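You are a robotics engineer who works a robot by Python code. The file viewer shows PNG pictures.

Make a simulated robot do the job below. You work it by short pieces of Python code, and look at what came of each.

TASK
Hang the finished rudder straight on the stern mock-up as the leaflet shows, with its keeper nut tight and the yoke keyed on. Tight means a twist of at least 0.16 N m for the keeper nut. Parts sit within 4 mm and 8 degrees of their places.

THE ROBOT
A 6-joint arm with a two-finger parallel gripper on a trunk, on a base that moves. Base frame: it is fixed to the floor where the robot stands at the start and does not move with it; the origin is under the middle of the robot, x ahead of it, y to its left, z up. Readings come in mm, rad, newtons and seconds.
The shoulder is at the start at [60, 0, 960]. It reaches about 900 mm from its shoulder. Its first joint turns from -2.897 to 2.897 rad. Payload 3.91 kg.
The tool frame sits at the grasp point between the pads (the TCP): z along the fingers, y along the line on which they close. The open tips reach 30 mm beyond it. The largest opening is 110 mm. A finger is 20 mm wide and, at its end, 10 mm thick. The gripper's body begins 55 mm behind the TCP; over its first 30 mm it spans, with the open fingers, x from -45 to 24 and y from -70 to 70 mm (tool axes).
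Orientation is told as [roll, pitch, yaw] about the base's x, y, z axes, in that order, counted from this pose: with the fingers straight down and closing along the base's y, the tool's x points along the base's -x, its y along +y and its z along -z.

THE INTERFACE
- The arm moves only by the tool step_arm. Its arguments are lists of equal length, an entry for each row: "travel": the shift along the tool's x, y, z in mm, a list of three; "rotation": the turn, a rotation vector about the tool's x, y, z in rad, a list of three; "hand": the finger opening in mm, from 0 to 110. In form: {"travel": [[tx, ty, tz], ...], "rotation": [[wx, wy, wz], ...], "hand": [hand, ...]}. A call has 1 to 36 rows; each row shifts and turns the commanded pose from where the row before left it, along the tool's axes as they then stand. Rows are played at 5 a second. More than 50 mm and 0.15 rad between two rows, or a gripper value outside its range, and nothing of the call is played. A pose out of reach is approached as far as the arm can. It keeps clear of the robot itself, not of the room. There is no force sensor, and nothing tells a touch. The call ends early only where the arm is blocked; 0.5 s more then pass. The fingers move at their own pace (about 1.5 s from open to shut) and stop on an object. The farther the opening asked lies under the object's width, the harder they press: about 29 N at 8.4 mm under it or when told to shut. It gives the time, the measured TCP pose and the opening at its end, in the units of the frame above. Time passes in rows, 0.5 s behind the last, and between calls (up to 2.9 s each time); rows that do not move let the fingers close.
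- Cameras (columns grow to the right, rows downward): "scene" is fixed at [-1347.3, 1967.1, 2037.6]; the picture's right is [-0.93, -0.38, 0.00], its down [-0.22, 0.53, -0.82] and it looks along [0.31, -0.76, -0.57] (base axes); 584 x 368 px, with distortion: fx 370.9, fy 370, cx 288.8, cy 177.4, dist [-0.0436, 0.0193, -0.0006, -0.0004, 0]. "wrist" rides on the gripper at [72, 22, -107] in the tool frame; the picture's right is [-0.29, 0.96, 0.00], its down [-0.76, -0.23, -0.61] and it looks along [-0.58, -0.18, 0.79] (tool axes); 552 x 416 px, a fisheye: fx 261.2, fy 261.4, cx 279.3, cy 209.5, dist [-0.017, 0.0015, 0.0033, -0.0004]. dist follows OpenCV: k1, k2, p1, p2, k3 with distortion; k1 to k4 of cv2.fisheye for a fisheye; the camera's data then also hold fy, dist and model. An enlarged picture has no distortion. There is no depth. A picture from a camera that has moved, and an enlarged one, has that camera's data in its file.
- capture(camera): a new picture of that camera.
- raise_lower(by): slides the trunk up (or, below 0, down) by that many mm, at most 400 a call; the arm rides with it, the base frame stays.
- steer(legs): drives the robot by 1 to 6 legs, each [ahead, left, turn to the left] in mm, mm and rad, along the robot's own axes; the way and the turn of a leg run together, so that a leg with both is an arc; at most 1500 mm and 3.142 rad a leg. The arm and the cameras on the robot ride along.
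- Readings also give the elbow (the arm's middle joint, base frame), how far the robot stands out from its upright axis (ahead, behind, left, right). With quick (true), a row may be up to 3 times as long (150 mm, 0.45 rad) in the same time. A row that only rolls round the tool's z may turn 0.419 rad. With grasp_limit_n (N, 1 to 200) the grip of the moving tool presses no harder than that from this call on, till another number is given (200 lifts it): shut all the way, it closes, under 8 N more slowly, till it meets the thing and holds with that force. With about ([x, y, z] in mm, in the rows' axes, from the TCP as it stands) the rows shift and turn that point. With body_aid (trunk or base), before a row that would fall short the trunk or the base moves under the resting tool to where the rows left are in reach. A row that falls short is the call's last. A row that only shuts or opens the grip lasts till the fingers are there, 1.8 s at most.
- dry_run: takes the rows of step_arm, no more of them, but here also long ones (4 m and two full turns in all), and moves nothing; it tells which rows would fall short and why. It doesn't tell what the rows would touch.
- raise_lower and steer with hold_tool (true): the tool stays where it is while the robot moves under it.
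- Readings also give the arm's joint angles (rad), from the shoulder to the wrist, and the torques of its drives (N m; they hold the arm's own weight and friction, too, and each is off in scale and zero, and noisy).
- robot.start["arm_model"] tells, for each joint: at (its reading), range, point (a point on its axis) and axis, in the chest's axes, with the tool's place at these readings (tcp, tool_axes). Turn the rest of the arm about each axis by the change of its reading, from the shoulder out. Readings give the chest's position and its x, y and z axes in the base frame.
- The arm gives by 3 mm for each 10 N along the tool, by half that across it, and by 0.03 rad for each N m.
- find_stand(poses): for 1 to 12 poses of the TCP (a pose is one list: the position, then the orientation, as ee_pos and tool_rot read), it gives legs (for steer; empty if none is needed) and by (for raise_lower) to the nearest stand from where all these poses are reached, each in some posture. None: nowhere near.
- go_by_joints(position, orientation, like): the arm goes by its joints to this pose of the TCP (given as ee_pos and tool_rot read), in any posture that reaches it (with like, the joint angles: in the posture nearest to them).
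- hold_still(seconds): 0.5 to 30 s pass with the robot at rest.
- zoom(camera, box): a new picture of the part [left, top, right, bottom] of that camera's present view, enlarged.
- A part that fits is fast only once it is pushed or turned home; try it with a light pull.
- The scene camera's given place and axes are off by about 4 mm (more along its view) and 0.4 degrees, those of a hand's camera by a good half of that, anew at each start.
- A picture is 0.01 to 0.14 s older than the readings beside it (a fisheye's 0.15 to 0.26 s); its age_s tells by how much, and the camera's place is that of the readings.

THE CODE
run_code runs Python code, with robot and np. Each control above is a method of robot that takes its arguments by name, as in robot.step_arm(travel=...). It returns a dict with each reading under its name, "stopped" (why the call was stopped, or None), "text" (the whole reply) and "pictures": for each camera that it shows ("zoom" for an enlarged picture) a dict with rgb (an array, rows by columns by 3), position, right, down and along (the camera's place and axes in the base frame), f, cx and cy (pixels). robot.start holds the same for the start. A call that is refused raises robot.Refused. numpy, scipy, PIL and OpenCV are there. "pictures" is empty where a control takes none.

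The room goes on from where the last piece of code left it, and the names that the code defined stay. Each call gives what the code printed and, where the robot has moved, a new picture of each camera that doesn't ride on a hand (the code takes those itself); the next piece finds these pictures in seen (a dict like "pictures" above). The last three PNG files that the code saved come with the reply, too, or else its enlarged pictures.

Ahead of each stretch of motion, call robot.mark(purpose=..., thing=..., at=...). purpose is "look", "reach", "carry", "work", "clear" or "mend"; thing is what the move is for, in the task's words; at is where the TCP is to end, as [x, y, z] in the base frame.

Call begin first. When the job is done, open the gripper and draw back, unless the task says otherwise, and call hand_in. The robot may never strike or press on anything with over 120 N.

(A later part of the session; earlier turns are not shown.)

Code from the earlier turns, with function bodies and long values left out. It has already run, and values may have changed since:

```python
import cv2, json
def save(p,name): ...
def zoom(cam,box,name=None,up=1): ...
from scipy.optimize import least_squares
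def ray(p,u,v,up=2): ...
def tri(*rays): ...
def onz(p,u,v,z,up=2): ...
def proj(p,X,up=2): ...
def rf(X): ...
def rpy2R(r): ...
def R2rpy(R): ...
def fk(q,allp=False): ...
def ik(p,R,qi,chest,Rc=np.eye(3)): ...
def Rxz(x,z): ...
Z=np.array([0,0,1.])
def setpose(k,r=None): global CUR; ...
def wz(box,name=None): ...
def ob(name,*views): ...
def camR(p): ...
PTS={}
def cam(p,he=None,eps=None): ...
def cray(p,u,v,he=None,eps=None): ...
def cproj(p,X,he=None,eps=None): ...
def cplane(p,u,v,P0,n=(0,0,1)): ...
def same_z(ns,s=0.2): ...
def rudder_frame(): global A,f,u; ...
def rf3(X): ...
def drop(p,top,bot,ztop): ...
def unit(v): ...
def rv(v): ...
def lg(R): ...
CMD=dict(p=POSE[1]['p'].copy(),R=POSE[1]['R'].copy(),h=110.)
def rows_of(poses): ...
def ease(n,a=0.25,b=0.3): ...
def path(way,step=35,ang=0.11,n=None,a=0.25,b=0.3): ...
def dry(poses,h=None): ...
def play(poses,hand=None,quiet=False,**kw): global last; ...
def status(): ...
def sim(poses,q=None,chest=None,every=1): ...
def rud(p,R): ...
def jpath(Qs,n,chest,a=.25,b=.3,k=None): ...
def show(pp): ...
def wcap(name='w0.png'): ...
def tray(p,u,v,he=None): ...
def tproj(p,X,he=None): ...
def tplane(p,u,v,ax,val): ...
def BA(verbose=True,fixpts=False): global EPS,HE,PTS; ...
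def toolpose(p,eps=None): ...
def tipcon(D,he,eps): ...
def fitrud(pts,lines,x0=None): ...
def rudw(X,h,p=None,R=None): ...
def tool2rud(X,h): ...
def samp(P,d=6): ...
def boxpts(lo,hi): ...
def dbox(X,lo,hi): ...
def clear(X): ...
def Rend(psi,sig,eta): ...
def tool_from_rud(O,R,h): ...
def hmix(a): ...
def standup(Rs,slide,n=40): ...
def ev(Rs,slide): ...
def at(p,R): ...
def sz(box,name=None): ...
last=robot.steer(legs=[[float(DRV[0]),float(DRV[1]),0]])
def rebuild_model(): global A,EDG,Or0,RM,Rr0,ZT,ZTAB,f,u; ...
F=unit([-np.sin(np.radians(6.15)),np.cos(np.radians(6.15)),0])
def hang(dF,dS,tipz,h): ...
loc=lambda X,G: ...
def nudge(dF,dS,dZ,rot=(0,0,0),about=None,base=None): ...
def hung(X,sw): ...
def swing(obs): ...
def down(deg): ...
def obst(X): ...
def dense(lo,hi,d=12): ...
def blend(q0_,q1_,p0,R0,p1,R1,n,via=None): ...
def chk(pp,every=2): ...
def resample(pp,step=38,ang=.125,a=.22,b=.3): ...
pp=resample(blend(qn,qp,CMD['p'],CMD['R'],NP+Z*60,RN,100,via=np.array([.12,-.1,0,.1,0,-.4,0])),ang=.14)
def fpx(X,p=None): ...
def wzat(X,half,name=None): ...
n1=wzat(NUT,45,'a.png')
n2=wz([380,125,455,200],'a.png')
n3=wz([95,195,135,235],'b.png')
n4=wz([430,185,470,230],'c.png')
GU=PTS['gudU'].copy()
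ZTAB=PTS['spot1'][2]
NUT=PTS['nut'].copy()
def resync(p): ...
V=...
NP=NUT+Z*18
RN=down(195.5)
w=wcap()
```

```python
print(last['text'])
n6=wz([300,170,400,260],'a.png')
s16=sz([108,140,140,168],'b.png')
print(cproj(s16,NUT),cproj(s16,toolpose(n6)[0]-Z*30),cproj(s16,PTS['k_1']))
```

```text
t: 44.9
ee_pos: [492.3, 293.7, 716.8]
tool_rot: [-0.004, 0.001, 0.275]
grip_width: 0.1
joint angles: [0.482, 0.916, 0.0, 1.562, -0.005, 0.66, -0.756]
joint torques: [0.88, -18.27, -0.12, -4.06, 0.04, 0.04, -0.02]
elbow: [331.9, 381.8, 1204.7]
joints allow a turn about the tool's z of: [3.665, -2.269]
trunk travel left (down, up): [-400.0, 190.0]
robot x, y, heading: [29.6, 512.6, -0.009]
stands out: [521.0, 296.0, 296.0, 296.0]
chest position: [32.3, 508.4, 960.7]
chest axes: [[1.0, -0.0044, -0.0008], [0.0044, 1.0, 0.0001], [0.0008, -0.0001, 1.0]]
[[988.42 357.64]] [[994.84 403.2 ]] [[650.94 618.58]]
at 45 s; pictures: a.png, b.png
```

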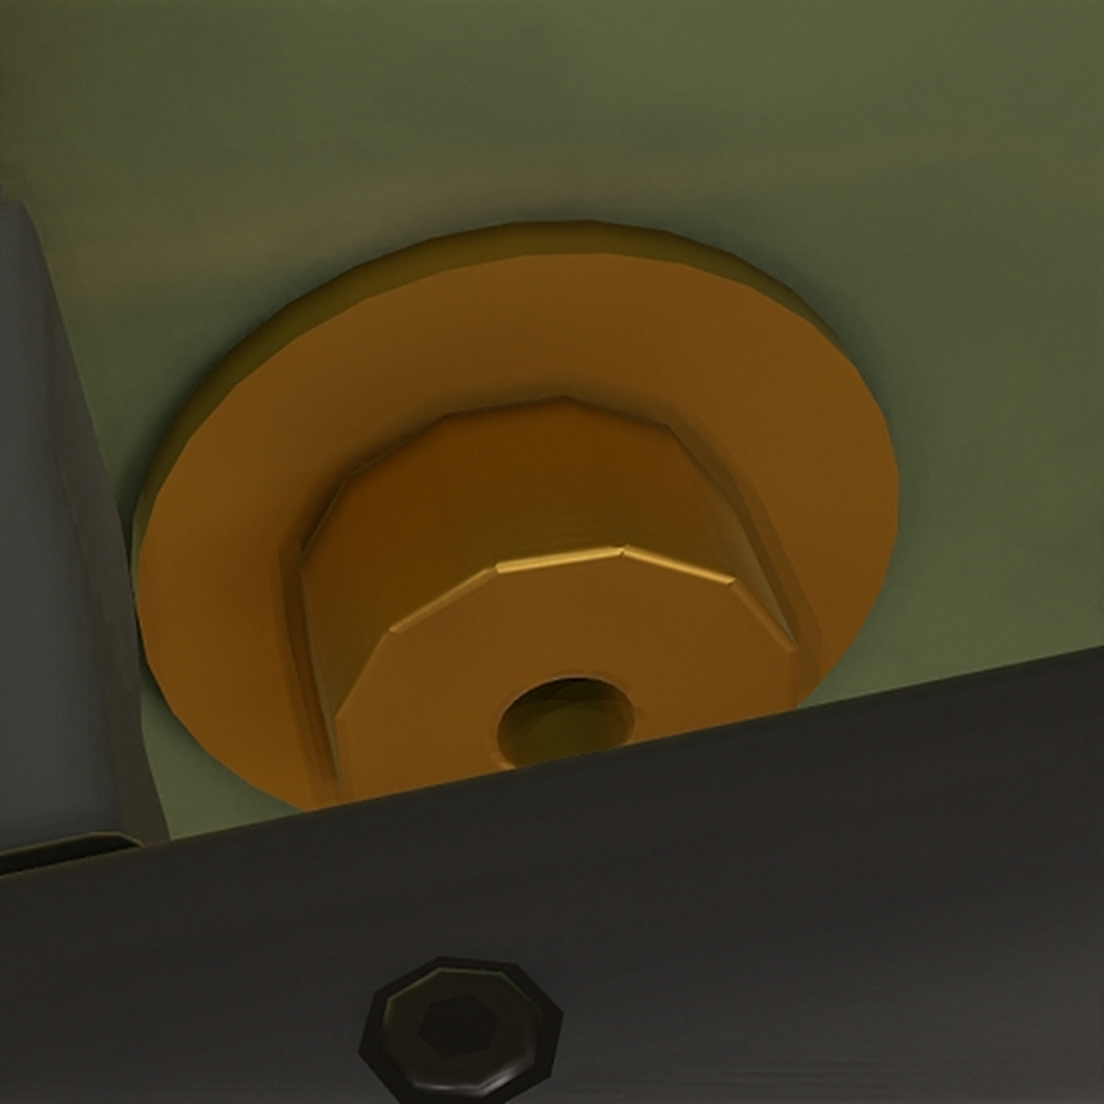

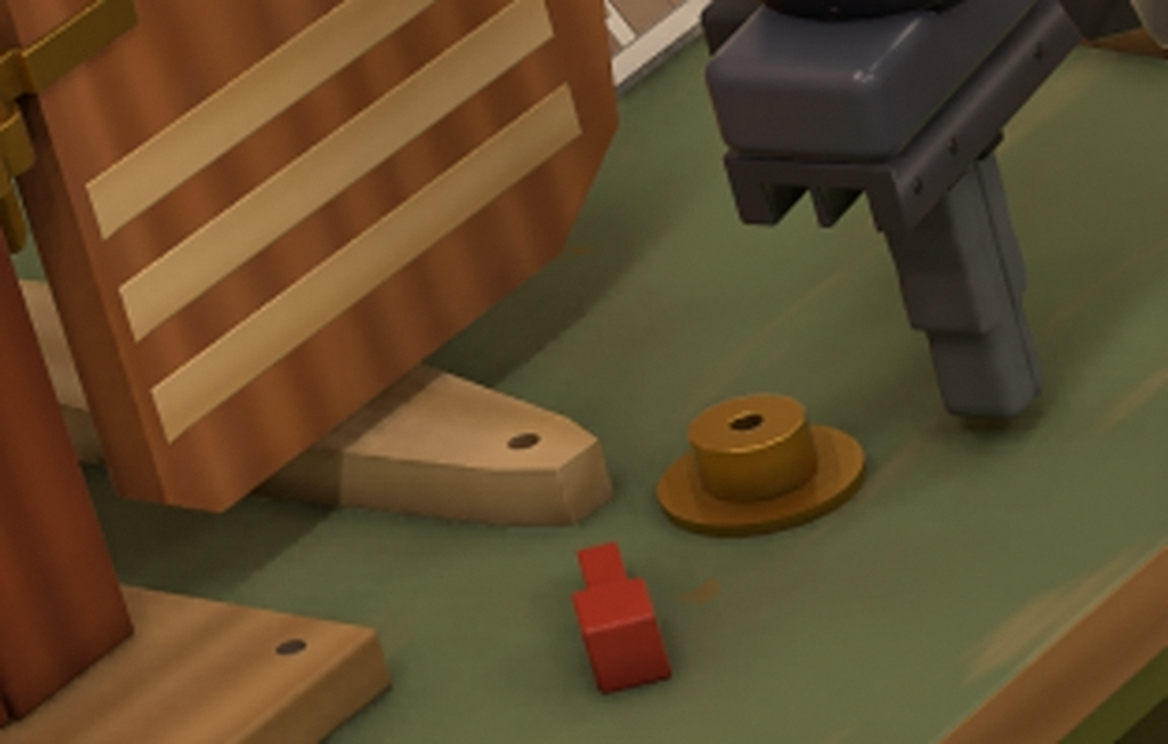

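```python
N2=cplane(n6,566,724,NUT[2]);print(N2,tri(cray(n6,566,724),cray(s16,745,422)))
V=np.array([cplane(n6,*q,NUT[2])-N2 for q in [(496,567),(624,549),(734,579),(796,651),(391,630),(337,717)]])
va=(np.degrees(np.arctan2(V[:,1],V[:,0])))%30;print(np.c_[np.linalg.norm(V,axis=1),va].T)
print('yoke hole',cproj(s16,PTS['y_hole']))
```

```text
[529.61 345.4  699.66] (array([530.14, 345.62, 699.18]), array([0.06, 0.06]))
[[14.46 14.34 14.45 14.59 14.54 14.68]
 [26.03 25.31 25.05 24.18 26.4  26.87]]
yoke hole [[524.93 440.28]]
at 45 s; pictures: none, as the robot has not moved
```

```python
resync(n6)
N2=np.array([529.9,345.5,699.6]);RN=down(190.6);NP=N2+Z*16.5
robot.mark(purpose='mend',thing='keeper nut',at=NP.round(1).tolist())
pp=path([(CMD['p']+[3,4,22],CMD['R']),(NP+[-8,-11,28],RN),(NP+Z*20,RN),(NP,RN)],step=14,b=.4);print(len(pp))
play(pp,42)
setpose(17)
n7=wz([215,115,335,235],'a.png')
s17=sz([108,140,140,168],'b.png')
```

```text
resync [ 1.08  0.88 -2.  ] [-4.21  0.66  3.76]
11
t 47.6 stopped None pos [530.2 345.  718.8] err [ 0.3 -0.5  2.7] rot err mrad [-6.08 -0.13  3.  ] grip 42.4
   q [ 0.35  0.93  0.    1.51 -0.01  0.69 -0.54] tau [  0.5  -18.68  -0.15  -4.5    0.06   0.09   0.03] chest [32.4, 508.6, 960.7]
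at 48 s; pictures: scene, a.png, b.png
```

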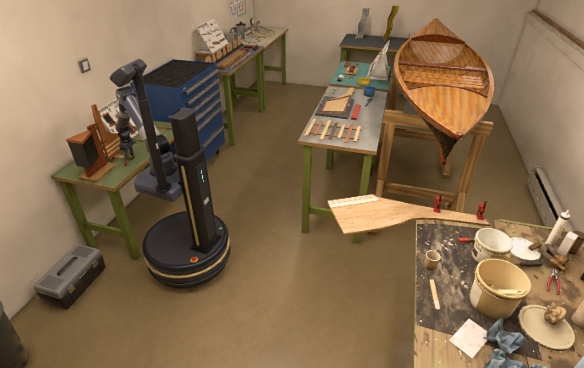

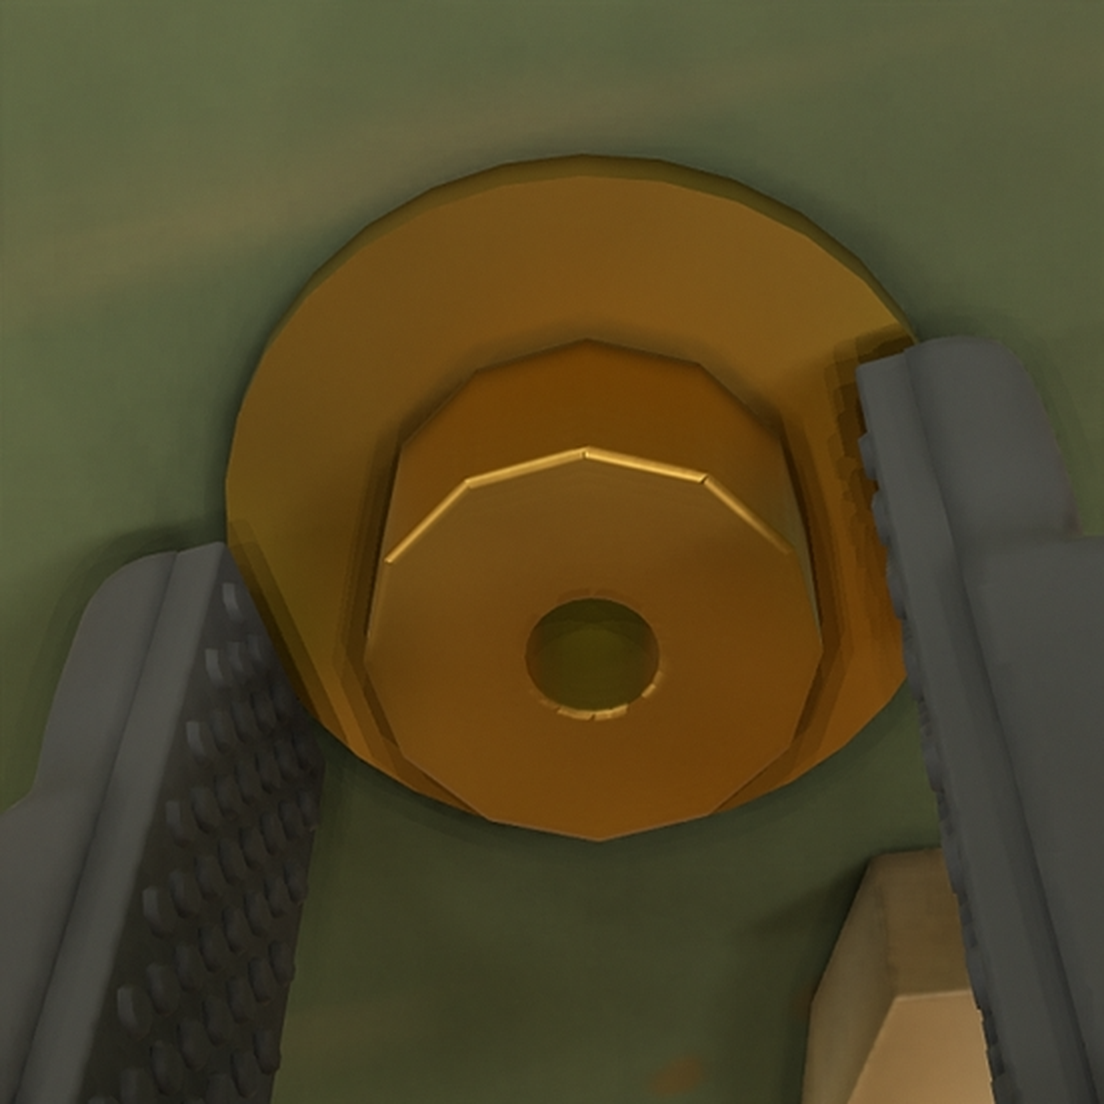

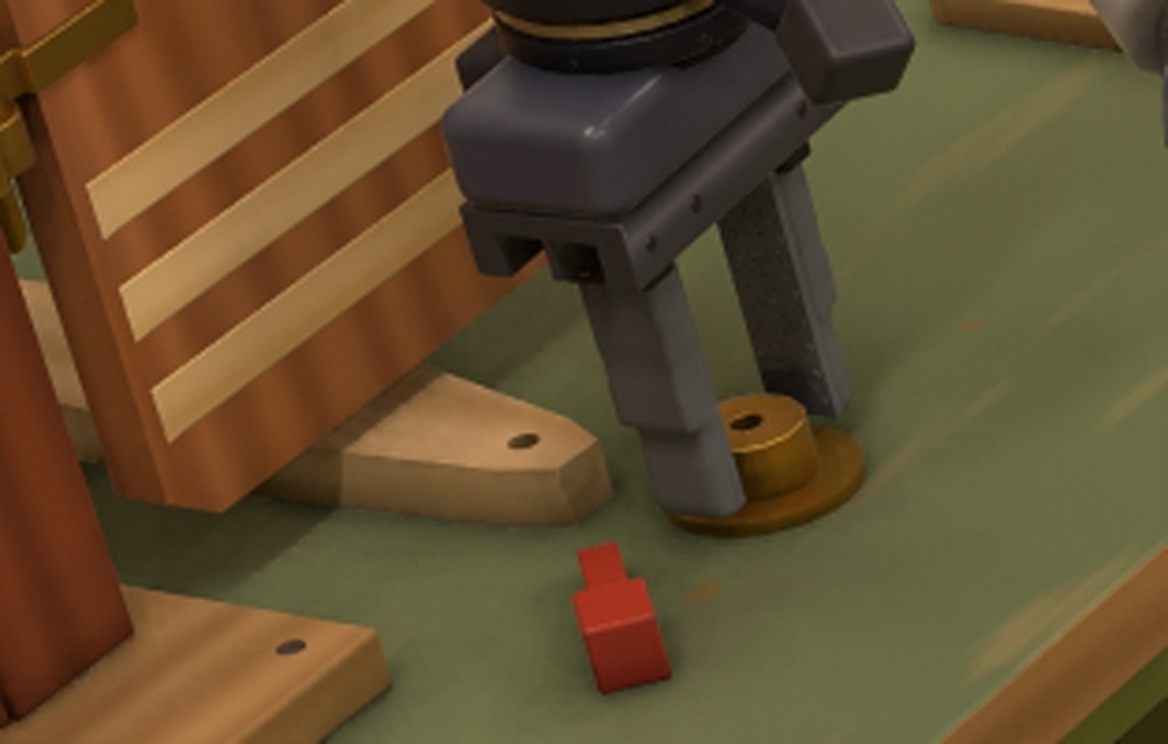

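```python
def fitnut(p,verts,centre=None,x0=(0,0,18),rad=14.75,tilt=False):
    def res(x):
        R=rv([x[4],x[5],0]) if tilt else np.eye(3);r=[]
        for a,b in verts:
            o,d=tray(p,a,b);n=R[:,2];X=o+d*((x[:3]-o)@n)/(d@n);Y=R.T@(X-x[:3]);an=np.arctan2(Y[1],Y[0])
            r+=[np.hypot(Y[0],Y[1])-rad,rad*((an-x[3]+np.pi/12)%(np.pi/6)-np.pi/12)]
        if centre: r+=list((tproj(p,x[:3])[0]-centre)/15)
        return np.array(r)
    s=min([least_squares(res,np.r_[x0,a0,0,0][:6 if tilt else 4]) for a0 in (0,.17,.35)],key=lambda s:s.cost)
    print('nut top centre',s.x[:3],'vertex angle',np.degrees(s.x[3])%30,np.degrees(s.x[4:]),'rms',np.sqrt(np.mean(s.fun**2)));return s.x
fitnut(n1,[(510,417),(627,440),(714,517),(746,621),(721,726),(646,806),(538,835),(427,818),(342,752),(304,648),(322,540),(397,455)],x0=(0,0,70))
print(toolpose(n1)[1].T@(NUT-toolpose(n1)[0]))
xn=fitnut(n7,[(586,450),(707,477),(793,552),(822,655),(792,749),(712,814),(600,842),(487,819),(401,756),(364,662),(386,560),(466,482)],(593,656))
print(tplane(n7,224,543,2,29.5),tplane(n7,857,367,2,29.5))
```

```text
nut top centre [-1.86  0.44 75.68] vertex angle 13.094862116561732 [] rms 0.09956031029253126
[-2.58  0.24 77.49]
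nut top centre [ 0.36  1.46 17.16] vertex angle 15.23392062777376 [] rms 0.12016685605084962
[  9.04 -22.26  29.5 ] [ 9.21 21.97 29.5 ]
at 48 s; pictures: none, as the robot has not moved
```

```python
def tmove(dx,dy,dz,rz=0): return CMD['p']+CMD['R']@np.array([dx,dy,dz],float),CMD['R']@rv([0,0,rz])
tg=tmove(0.3,1.3,2.0)
play([tg],42,quiet=True)
play([tg],0,grasp_limit_n=6)
setpose(18)
n8=wz([215,115,335,235],'a.png')
```

```text
t 49.4 stopped None pos [529.8 346.4 716.3] err [ 0.43 -0.32  2.2 ] rot err mrad [-1.06 -5.28 -6.01] grip 28.8
   q [ 0.35  0.93  0.    1.52  0.    0.68 -0.54] tau [  1.03 -19.29  -0.08  -4.46   0.11   0.04   0.01] chest [32.4, 508.6, 960.7]
at 49 s; pictures: scene, a.png
```

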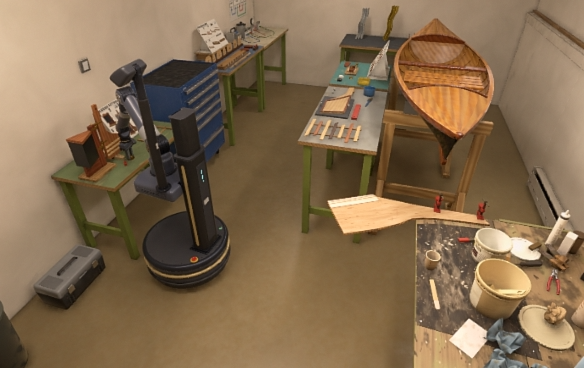

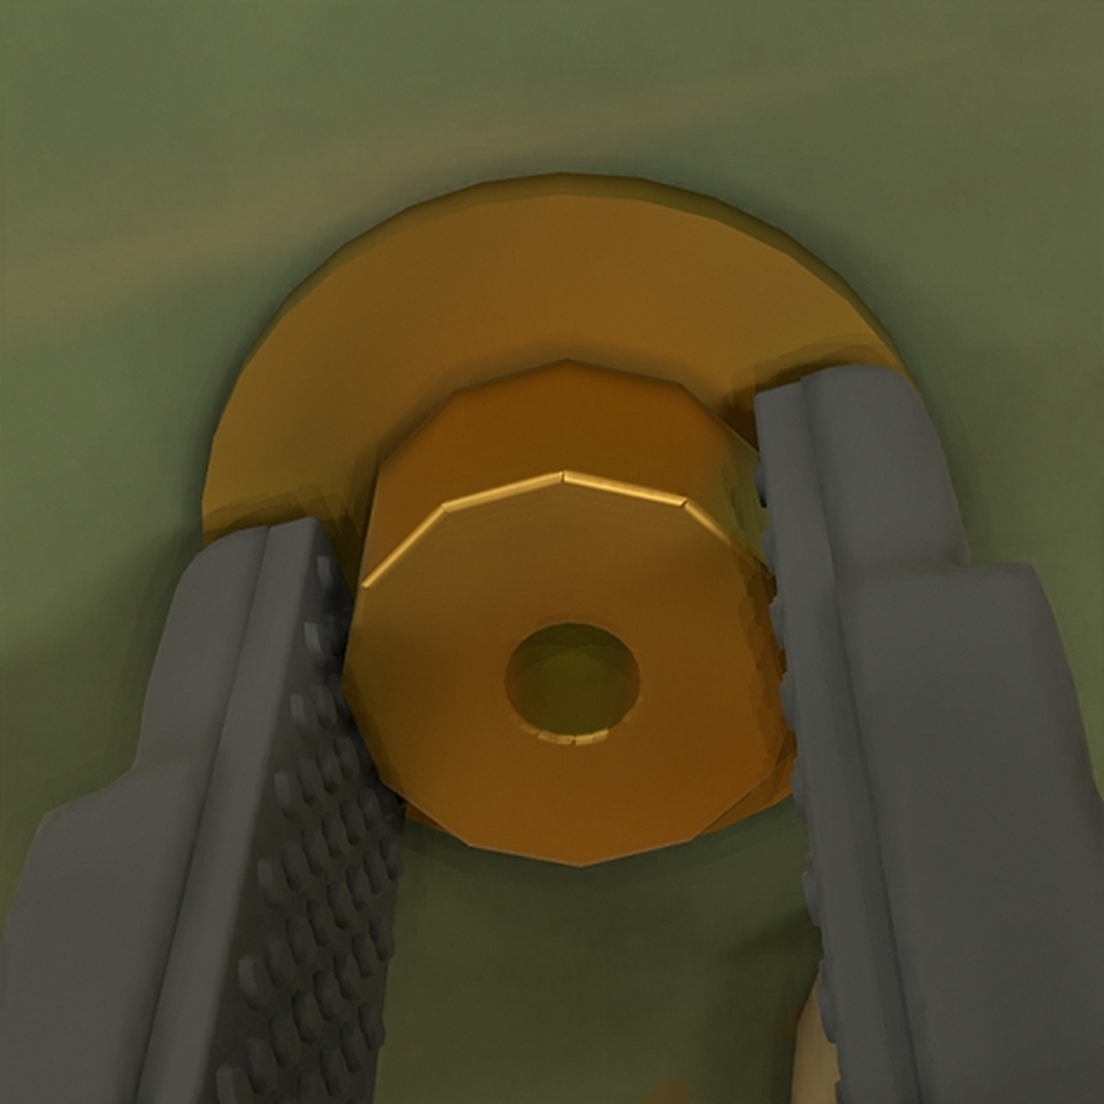

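```python
xn=fitnut(n8,[(563,472),(688,499),(698,838),(581,866),(468,845),(378,783),(343,686),(362,585),(441,506)],(573,682))
STUD=PTS['stud'].copy();HD0=np.degrees(np.arctan2(-F[1],-F[0]))%360;print(HD0)
RS=down(HD0+44)
W1=STUD+np.array([-26,36,46.])
robot.mark(purpose='carry',thing='keeper nut',at=(STUD+Z*35).round(1).tolist())
pp=path([(CMD['p']+[-4,3,50],down(195)),([505,420,930],down(250)),([530,515,1050],down(305)),(W1,RS)],step=38,ang=.14,a=.2,b=.25);print(len(pp))
GPc=np.r_[dense([-45,-70,-110],[24,70,-55]),dense([58,5,-135],[95,42,-92]),dense([-42,-42,-245],[42,42,-110],20),dense([-10,-30,-55],[10,30,30]),dense([-20,-20,30],[20,20,36])]
GP=GPc;chk(pp,3);sim(pp,every=4);dry(pp)
```

```text
nut top centre [ 0.64  0.24 14.46] vertex angle 14.80998108446156 [] rms 0.1508953285737027
276.15
22
[529. 347. 719.] z [ 0.  0. -1.] obst 40 low 683
[524. 352. 779.] z [ 0.  0. -1.] obst 37 low 743
[513. 378. 857.] z [ 0.  0. -1.] obst 26 low 821
[505. 415. 921.] z [ 0.  0. -1.] obst 25 low 885
[508. 454. 985.] z [ 0.  0. -1.] obst 30 low 949
[ 521.  497. 1038.] z [ 0.  0. -1.] obst 35 low 1002
[ 557.  528. 1054.] z [ 0. -0. -1.] obst 14 low 1018
[ 588.  537. 1055.] z [ 0. -0. -1.] obst 10 low 1019
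max step [29.11  0.14]
[[ 0.35  0.93  1.52 -0.    0.69 -0.54  0.  ]
 [ 0.34  0.72  1.56 -0.    0.86 -0.8   0.  ]
 [ 0.25  0.5   1.58 -0.    1.07 -1.27  0.  ]
 [ 0.13  0.37  1.48 -0.    1.29 -1.71  0.  ]
 [-0.01  0.37  1.29 -0.    1.49 -2.13  0.  ]
 [-0.06  0.53  1.04 -0.    1.57 -2.38  0.  ]]
every row is in reach
at 49 s; pictures: scene
```

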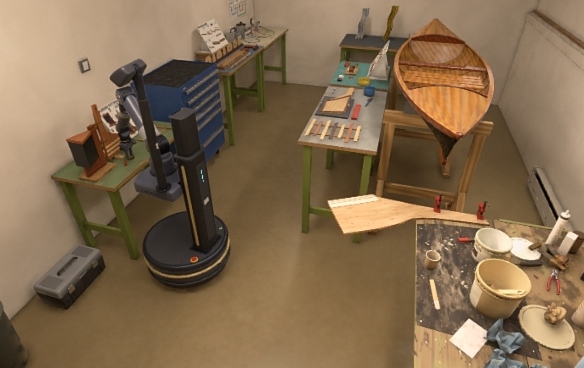

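```python
play(pp,0)
setpose(19)
w=wcap()
n9=wz([215,115,335,235],'a.png')
n10=wzat(STUD,50,'b.png');print([(n,cproj(n10,PTS[n])) for n in ('stud','m_top1')])
```

```text
t 54.5 stopped None pos [ 588.8  534.9 1058.1] err [ 0.54 -1.74  2.63] rot err mrad [-2.05 -0.89 -8.08] grip 27.9
   q [-0.06  0.54  0.    1.02 -0.    1.58 -2.39] tau [  0.92 -17.32  -0.01  -7.64   0.03  -0.06   0.04] chest [32.4, 509.0, 960.7]
[('stud', array([[540.27, 662.69]])), ('m_top1', array([[788.51, 513.21]]))]
at 55 s; pictures: scene, w0.png, a.png, b.png
```

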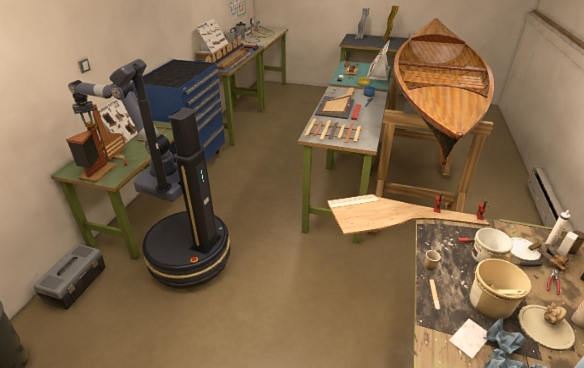

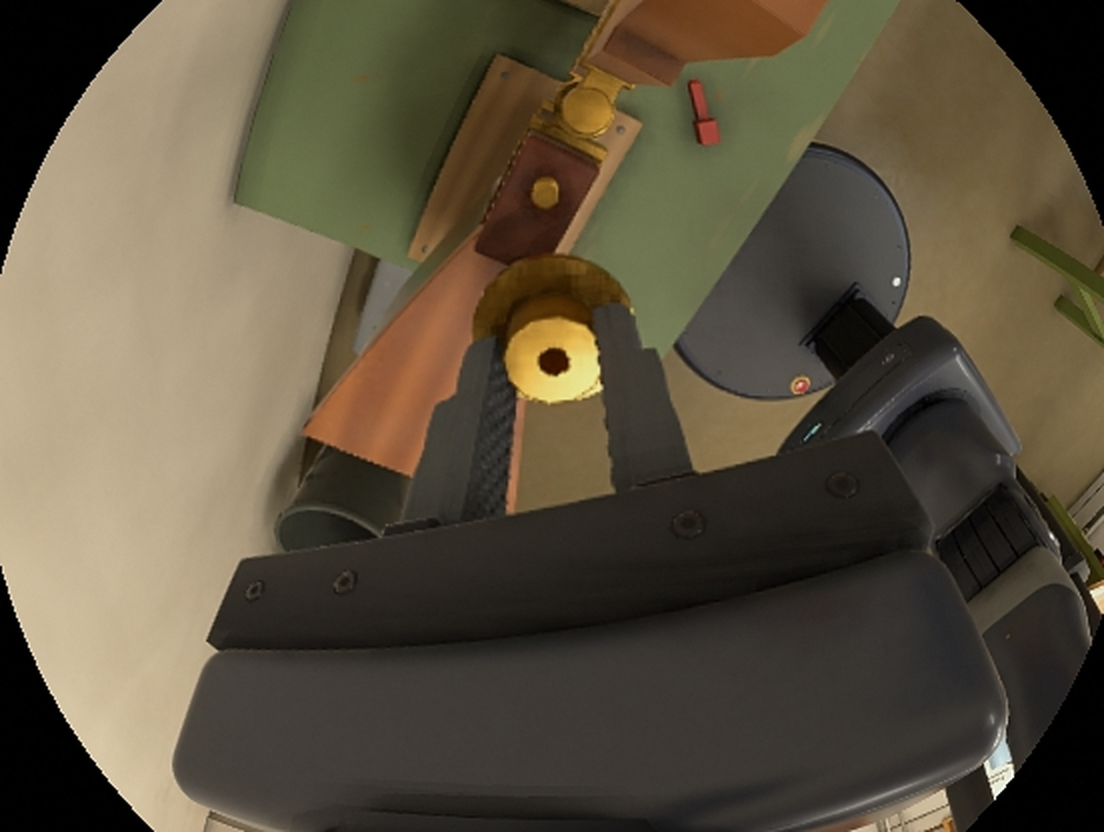

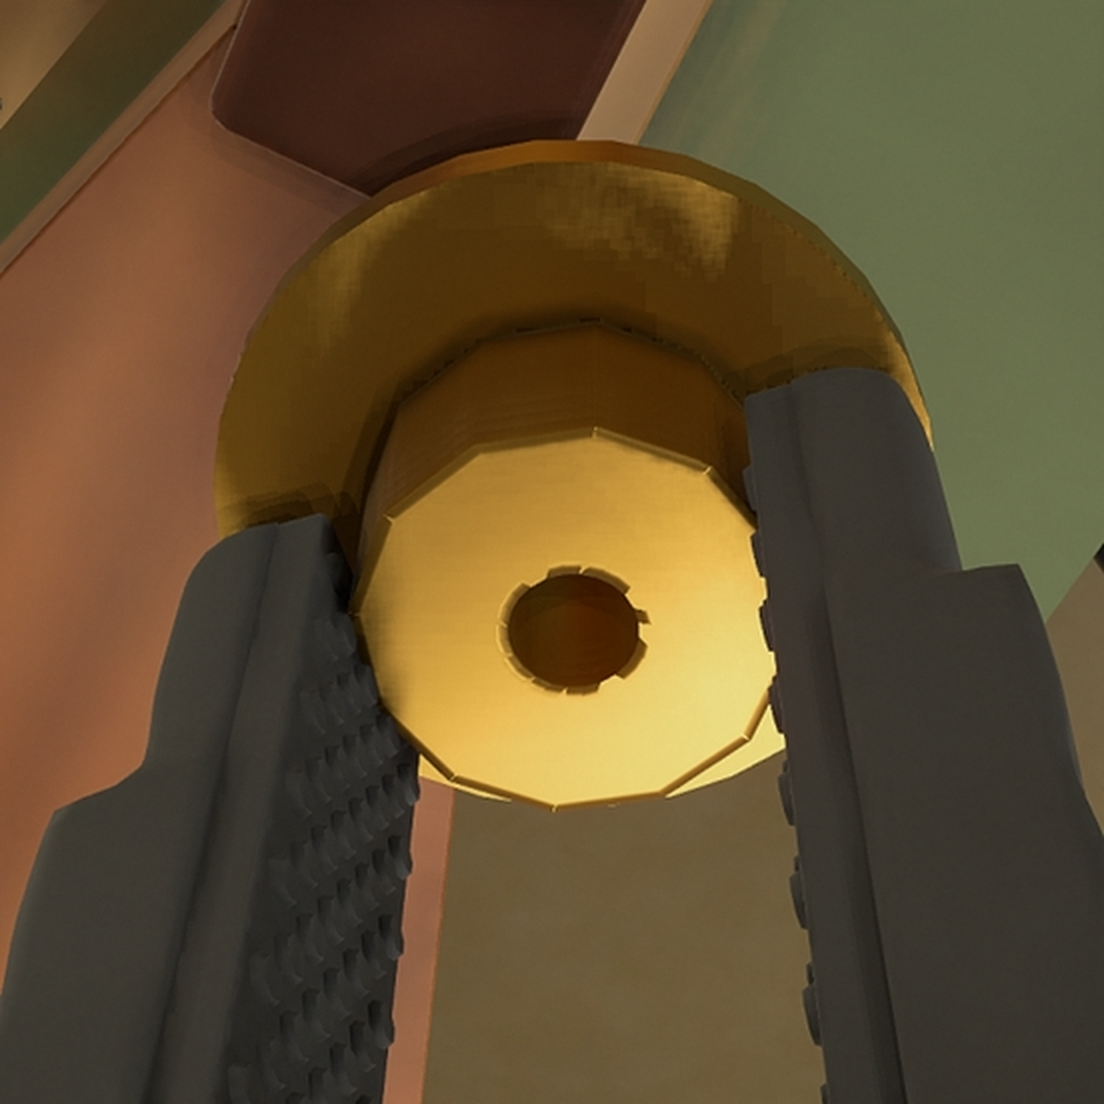

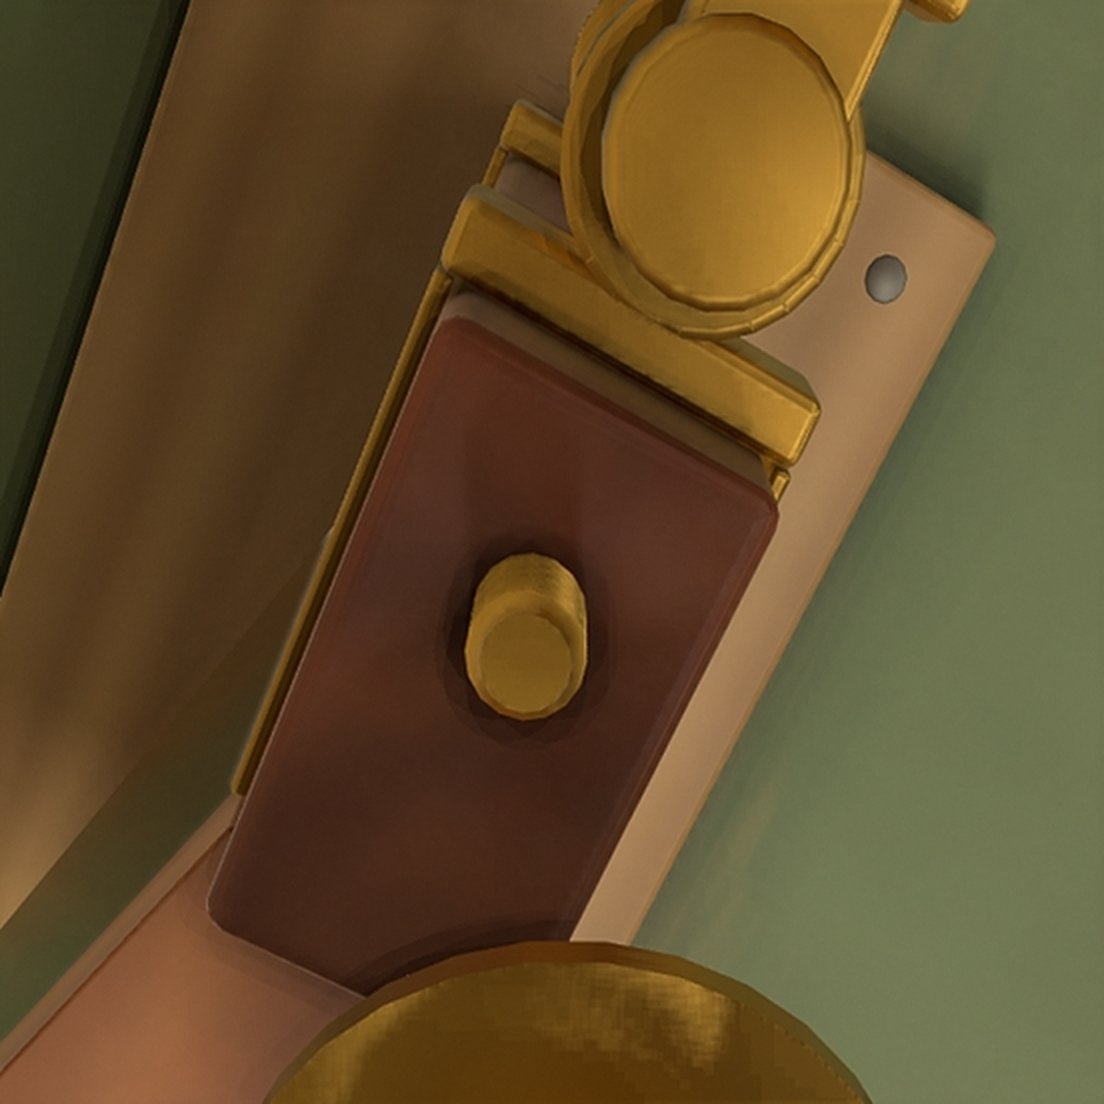

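```python
vv=[(595,430),(709,469),(749,741),(666,795),(554,810),(453,779),(385,712),(357,613),(389,517),(478,450)]
xn=fitnut(n9,vv,(574,630));xt=fitnut(n9,vv,(574,630),tilt=True)
def fitcirc(p,pts,z,rad=None):
    X=np.array([tplane(p,a,b,2,z) for a,b in pts]);s=least_squares(lambda x:np.hypot(X[:,0]-x[0],X[:,1]-x[1])-x[2],[0,0,26]);return s.x,np.std(s.fun)
print('flange bottom now',fitcirc(n9,[(581,140),(480,146),(660,151),(400,179),(750,186)],xn[2]+20.2),'top',fitcirc(n9,[(575,162),(215,465),(235,372),(931,440),(893,335),(420,775),(505,799),(690,792),(783,747)],xn[2]+16.4))
print('at pick',fitcirc(n8,[(567,195),(202,520),(215,432),(912,380),(408,815),(720,829),(793,793)],14.46+16.4))
print('hub base',[tplane(n9,a,b,2,xn[2]+16.4) for a,b in [(594,321),(484,338)]],[tplane(n9,a,b,2,xn[2]) for a,b in [(595,430),(478,450)]])
ob('stud',(n10,526,662));ob('screw1',(n10,885,279));ob('m_top1',(n10,774,511));ob('m_top3',(n10,212,915))
BA()
STUD=PTS['stud'].copy();tp,tR=toolpose(n10);print(STUD,tR.T@(STUD-tp),tp-CMD['p'],lg(tR@CMD['R'].T)*1000)
```

```text
nut top centre [-0.98 -0.16 23.18] vertex angle 22.187974411088323 [] rms 0.13197546696466395
nut top centre [-1.36 -0.3  23.87] vertex angle 22.10771951994713 [ 0.06 -0.87] rms 0.12441453041826453
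flange bottom now (array([ 0.21, -0.47, 25.13]), np.float64(0.09371881522301372)) top (array([-0.99, -0.38, 26.07]), np.float64(0.07895941363539784))
at pick (array([ 0.41,  0.23, 25.7 ]), np.float64(0.09998680318228917))
hub base [array([12.93,  5.29, 39.58]), array([13.93, -2.34, 39.58])] [array([12.8 ,  5.33, 23.18]), array([13.61, -2.16, 23.18])]
HE tool [2.07 1.62 0.7 ] [-0.71  1.18 -2.08] sd [0.27 0.26 0.42] [0.7  0.81 1.  ] rms 1.1482867594876554
 eps 0 [0.39 1.1  0.22] [-1.14 -0.65  0.54]
 eps 1 [-0.85 -0.86  0.08] [ 0.98  0.33 -2.  ]
 eps 10 [-0.38  0.21  0.58] [ 1.68  1.04 -0.64]
 eps 11 [-0.58 -1.82 -0.34] [-0.58  1.07  0.68]
 eps 14 [-0.41 -0.22  0.82] [ 0.46  0.37 -0.06]
 eps 15 [-0.79  0.47  0.72] [ 0.26 -1.24  0.16]
 eps 19 [-0.78 -0.24  0.75] [-0.69  1.05  0.16]
 eps 2 [ 0.23 -0.3  -0.91] [0.14 0.7  0.19]
 eps 3 [-1.37 -0.81  1.12] [-0.79  0.58 -0.03]
 eps 7 [-1.25 -0.31 -0.88] [-0.66  0.58  0.5 ]
 eps 8 [-1.2   2.81 -1.43] [-0.75  0.85  1.09]
 eps 9 [ 0.22 -2.27 -0.31] [-0.52  0.16  0.12]
 eps S [-3.91  2.13  4.77] [-5.01 -0.87  4.72]
  big gudL 7 [-3.76  5.48]
[ 614.3   500.73 1009.65] [40.79  9.51 48.71] [ 1.06 -2.16  2.8 ] [-2.51 -0.32 -7.51]
at 55 s; pictures: none, as the robot has not moved
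```

```python
r=robot.zoom(camera='wrist',box=[215,115,335,235]);print(r['text']);p=r['pictures']['zoom']
a=cv2.cvtColor(p['rgb'],cv2.COLOR_RGB2GRAY)[200:420,190:370].astype(np.float32);b=cv2.cvtColor(n9['rgb'],cv2.COLOR_RGB2GRAY)[200:420,190:370].astype(np.float32)
print(cv2.phaseCorrelate(a,b),np.abs(a-b).mean())
s18=sz([84,120,104,140],'b.png')
```

```text
4.30 times; it has an f, cx and cy of its own
((-0.010887986007801942, 0.4783609592106899), 0.9835986919638551) 2.3665404
at 55 s; pictures: b.png
```

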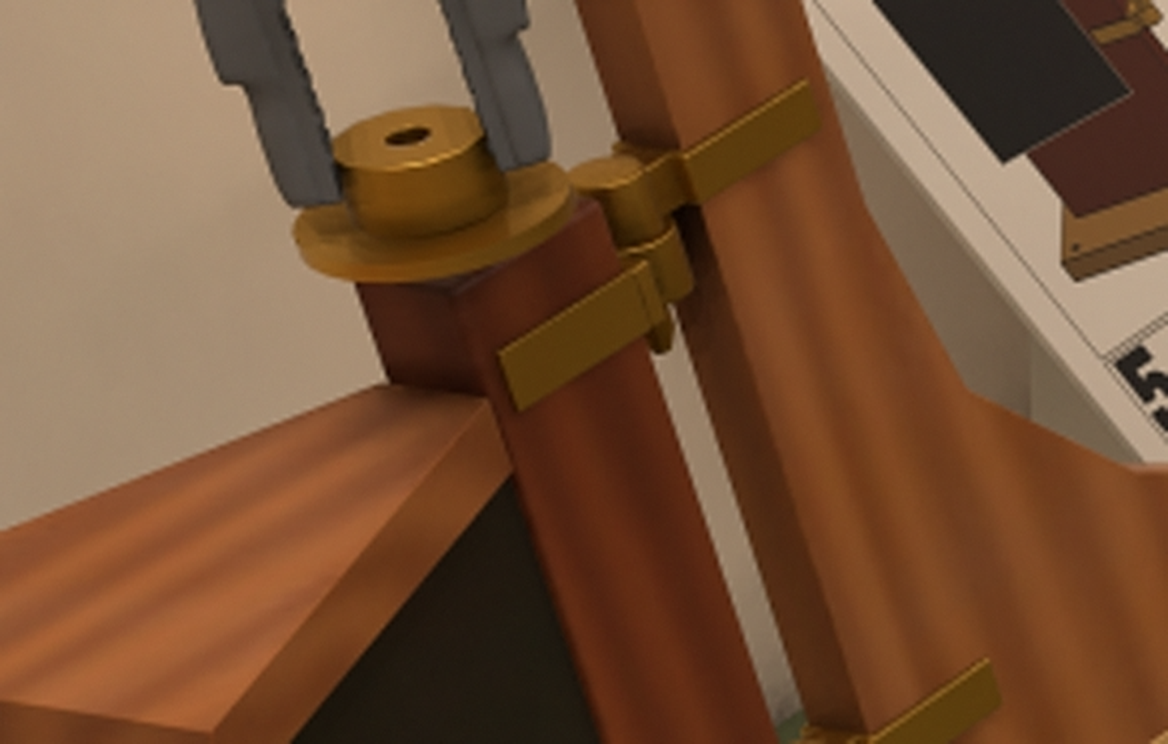

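```python
resync(n10)
BOSS=cplane(n10,724,160,GU[2]+14.0);print(BOSS-GU)
nb=np.array([-1.0,-0.3,43.3])
RS=down(HD0+44)
tg=(STUD+Z*3.5-RS@nb,RS)
play(path([tg],step=12),0)
setpose(20)
w=wcap()
n11=wz([215,115,335,235],'a.png')
n12=wz([240,40,350,150],'b.png');print(cproj(n12,BOSS),cproj(n12,PTS['screw1']))
```

```text
resync [ 1.06 -2.16  2.8 ] [-2.51 -0.32 -7.51]
[ 1.54 -0.03 14.  ]
t 55.8 stopped None pos [ 614.3  499.9 1056.2] err [-0.58  0.04 -0.25] rot err mrad [-2.82 -0.26  1.92] grip 27.9
   q [ 0.01  0.61  0.    0.91 -0.    1.62 -2.47] tau [  0.86 -18.48  -0.03  -7.73  -0.03  -0.06  -0.01] chest [32.5, 508.9, 960.7]
[[549.31 839.54]] [[669.29 566.33]]
at 56 s; pictures: scene, w0.png, a.png, b.png
```

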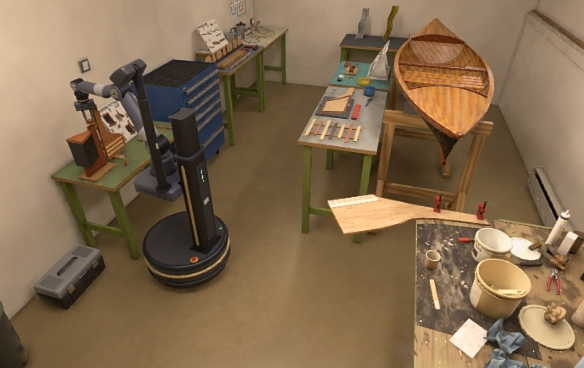

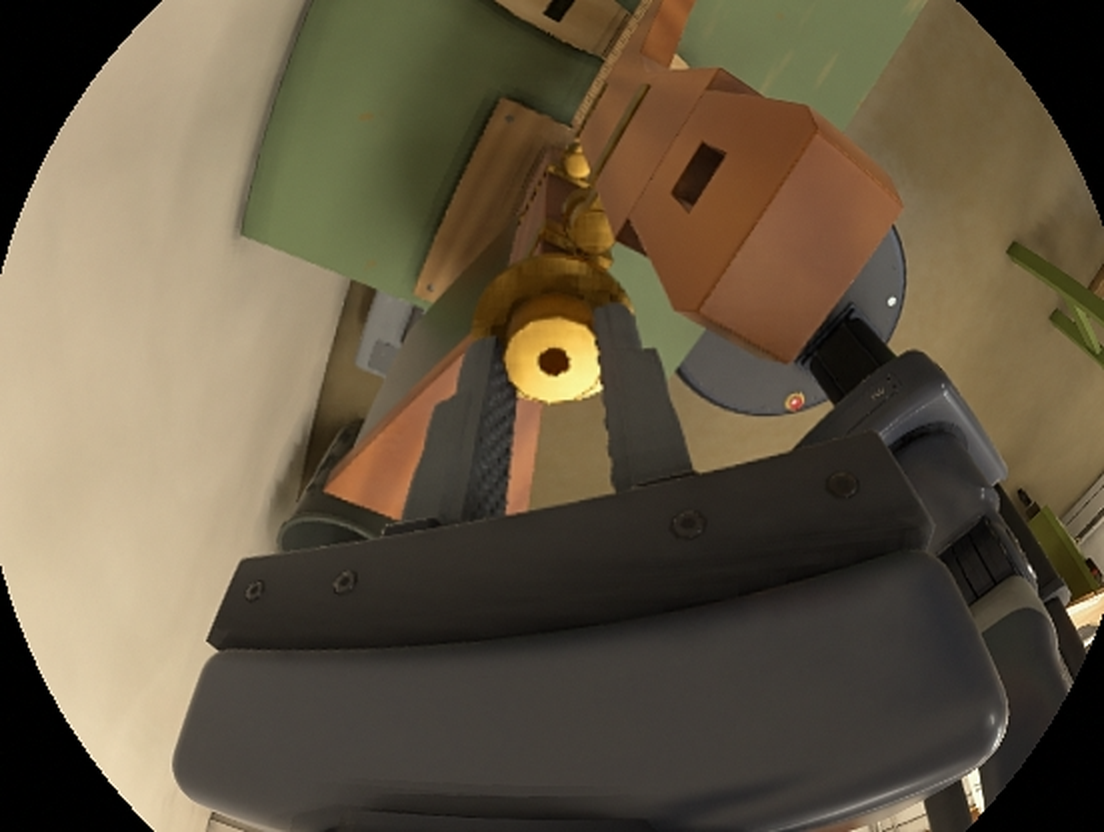

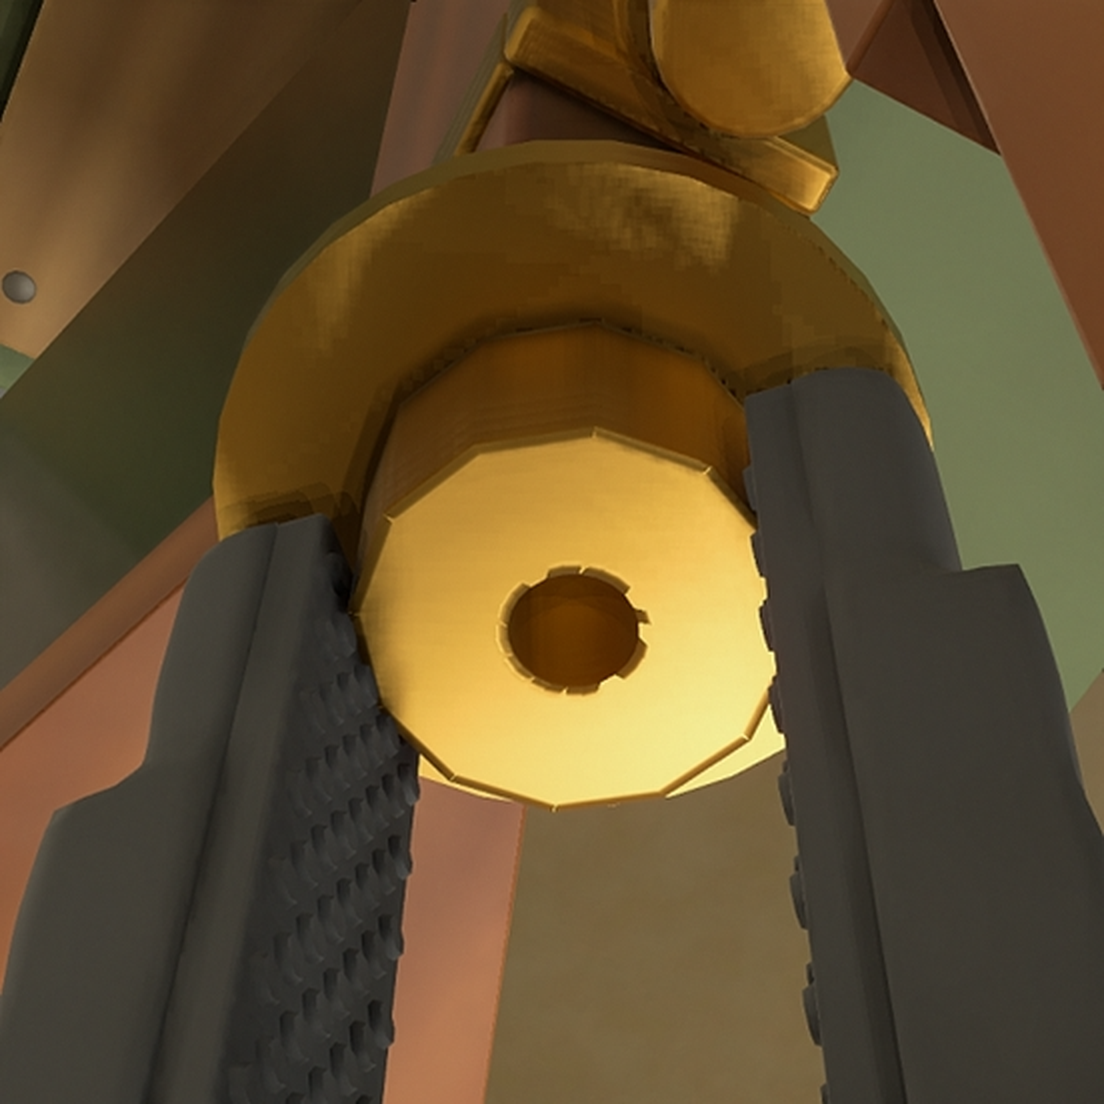

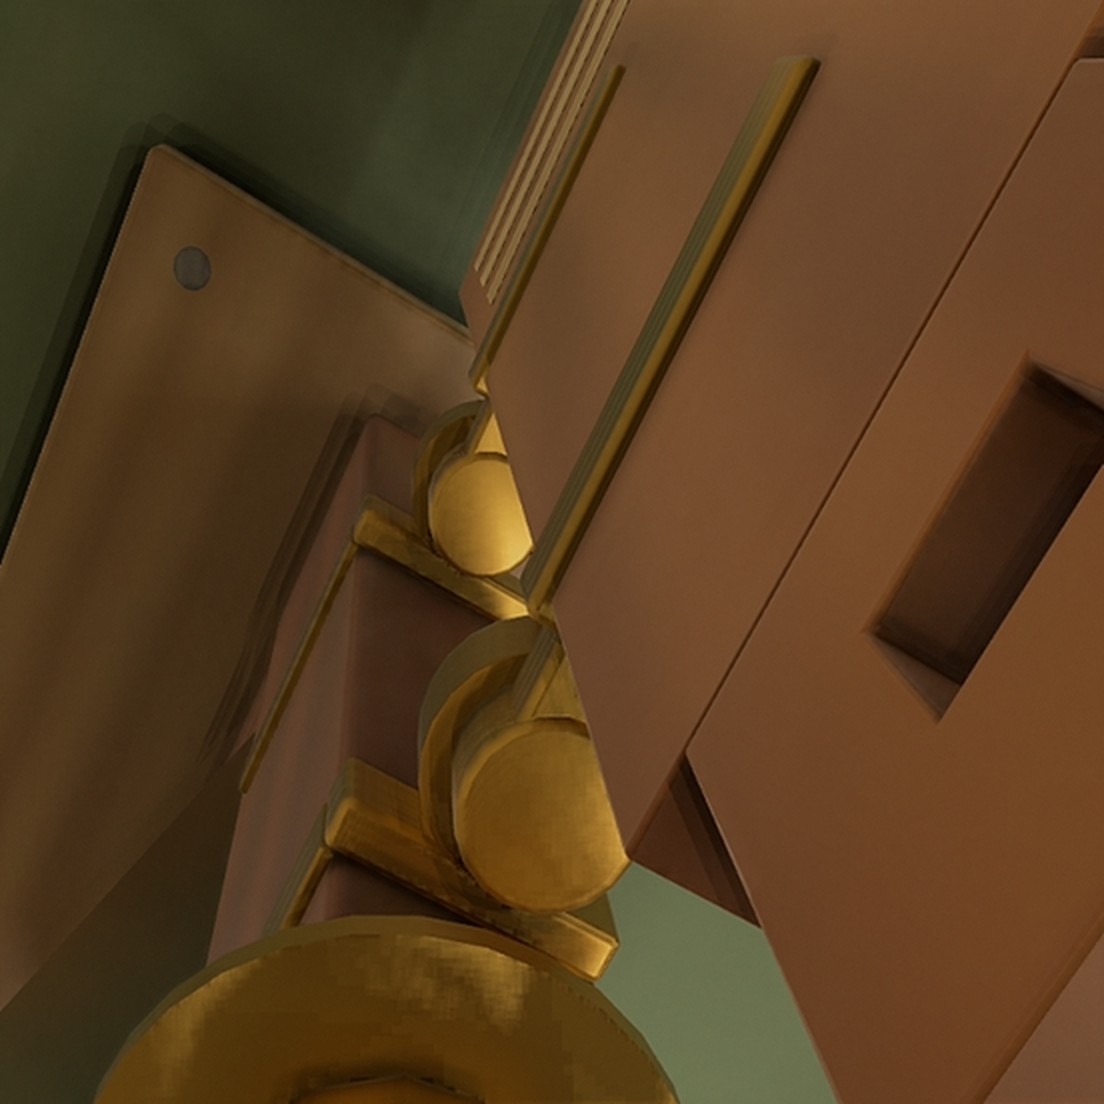

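```python
zb=PTS['m_sU3'][2]
B10=[cplane(n10,*q,zb) for q in [(820,410),(794,464),(443,264)]]
B12=[cplane(n12,*q,zb) for q in [(619,943),(597,979),(326,838)]]
d=np.array(B12)-np.array(B10);print(d,cplane(n12,543,818,BOSS[2])-BOSS, cplane(n12,193,268,PTS['screw3'][2])-PTS['screw3'])
tp,tR=toolpose(n12);nw=tp+tR@nb
print('nut - stud',nw-d.mean(0)-STUD,'tool vs cmd',tp-d.mean(0)-CMD['p'])
s19=sz([84,116,104,136],'b.png');print(cproj(s19,nw-d.mean(0)+Z*20.1),cproj(s19,STUD+Z*23.6))
n13=wz([310,25,460,190],'a.png')
```

```text
[[ 1.23 -1.56  0.  ]
 [ 1.35 -1.53  0.  ]
 [ 1.45 -1.79  0.  ]] [ 1.47 -1.13  0.  ] [ 1.02 -2.59  0.  ]
nut - stud [-1.07  2.2   2.41] tool vs cmd [-1.11  2.33 -1.08]
[[449.45 187.73]] [[452.4  177.77]]
at 56 s; pictures: b.png, a.png
```

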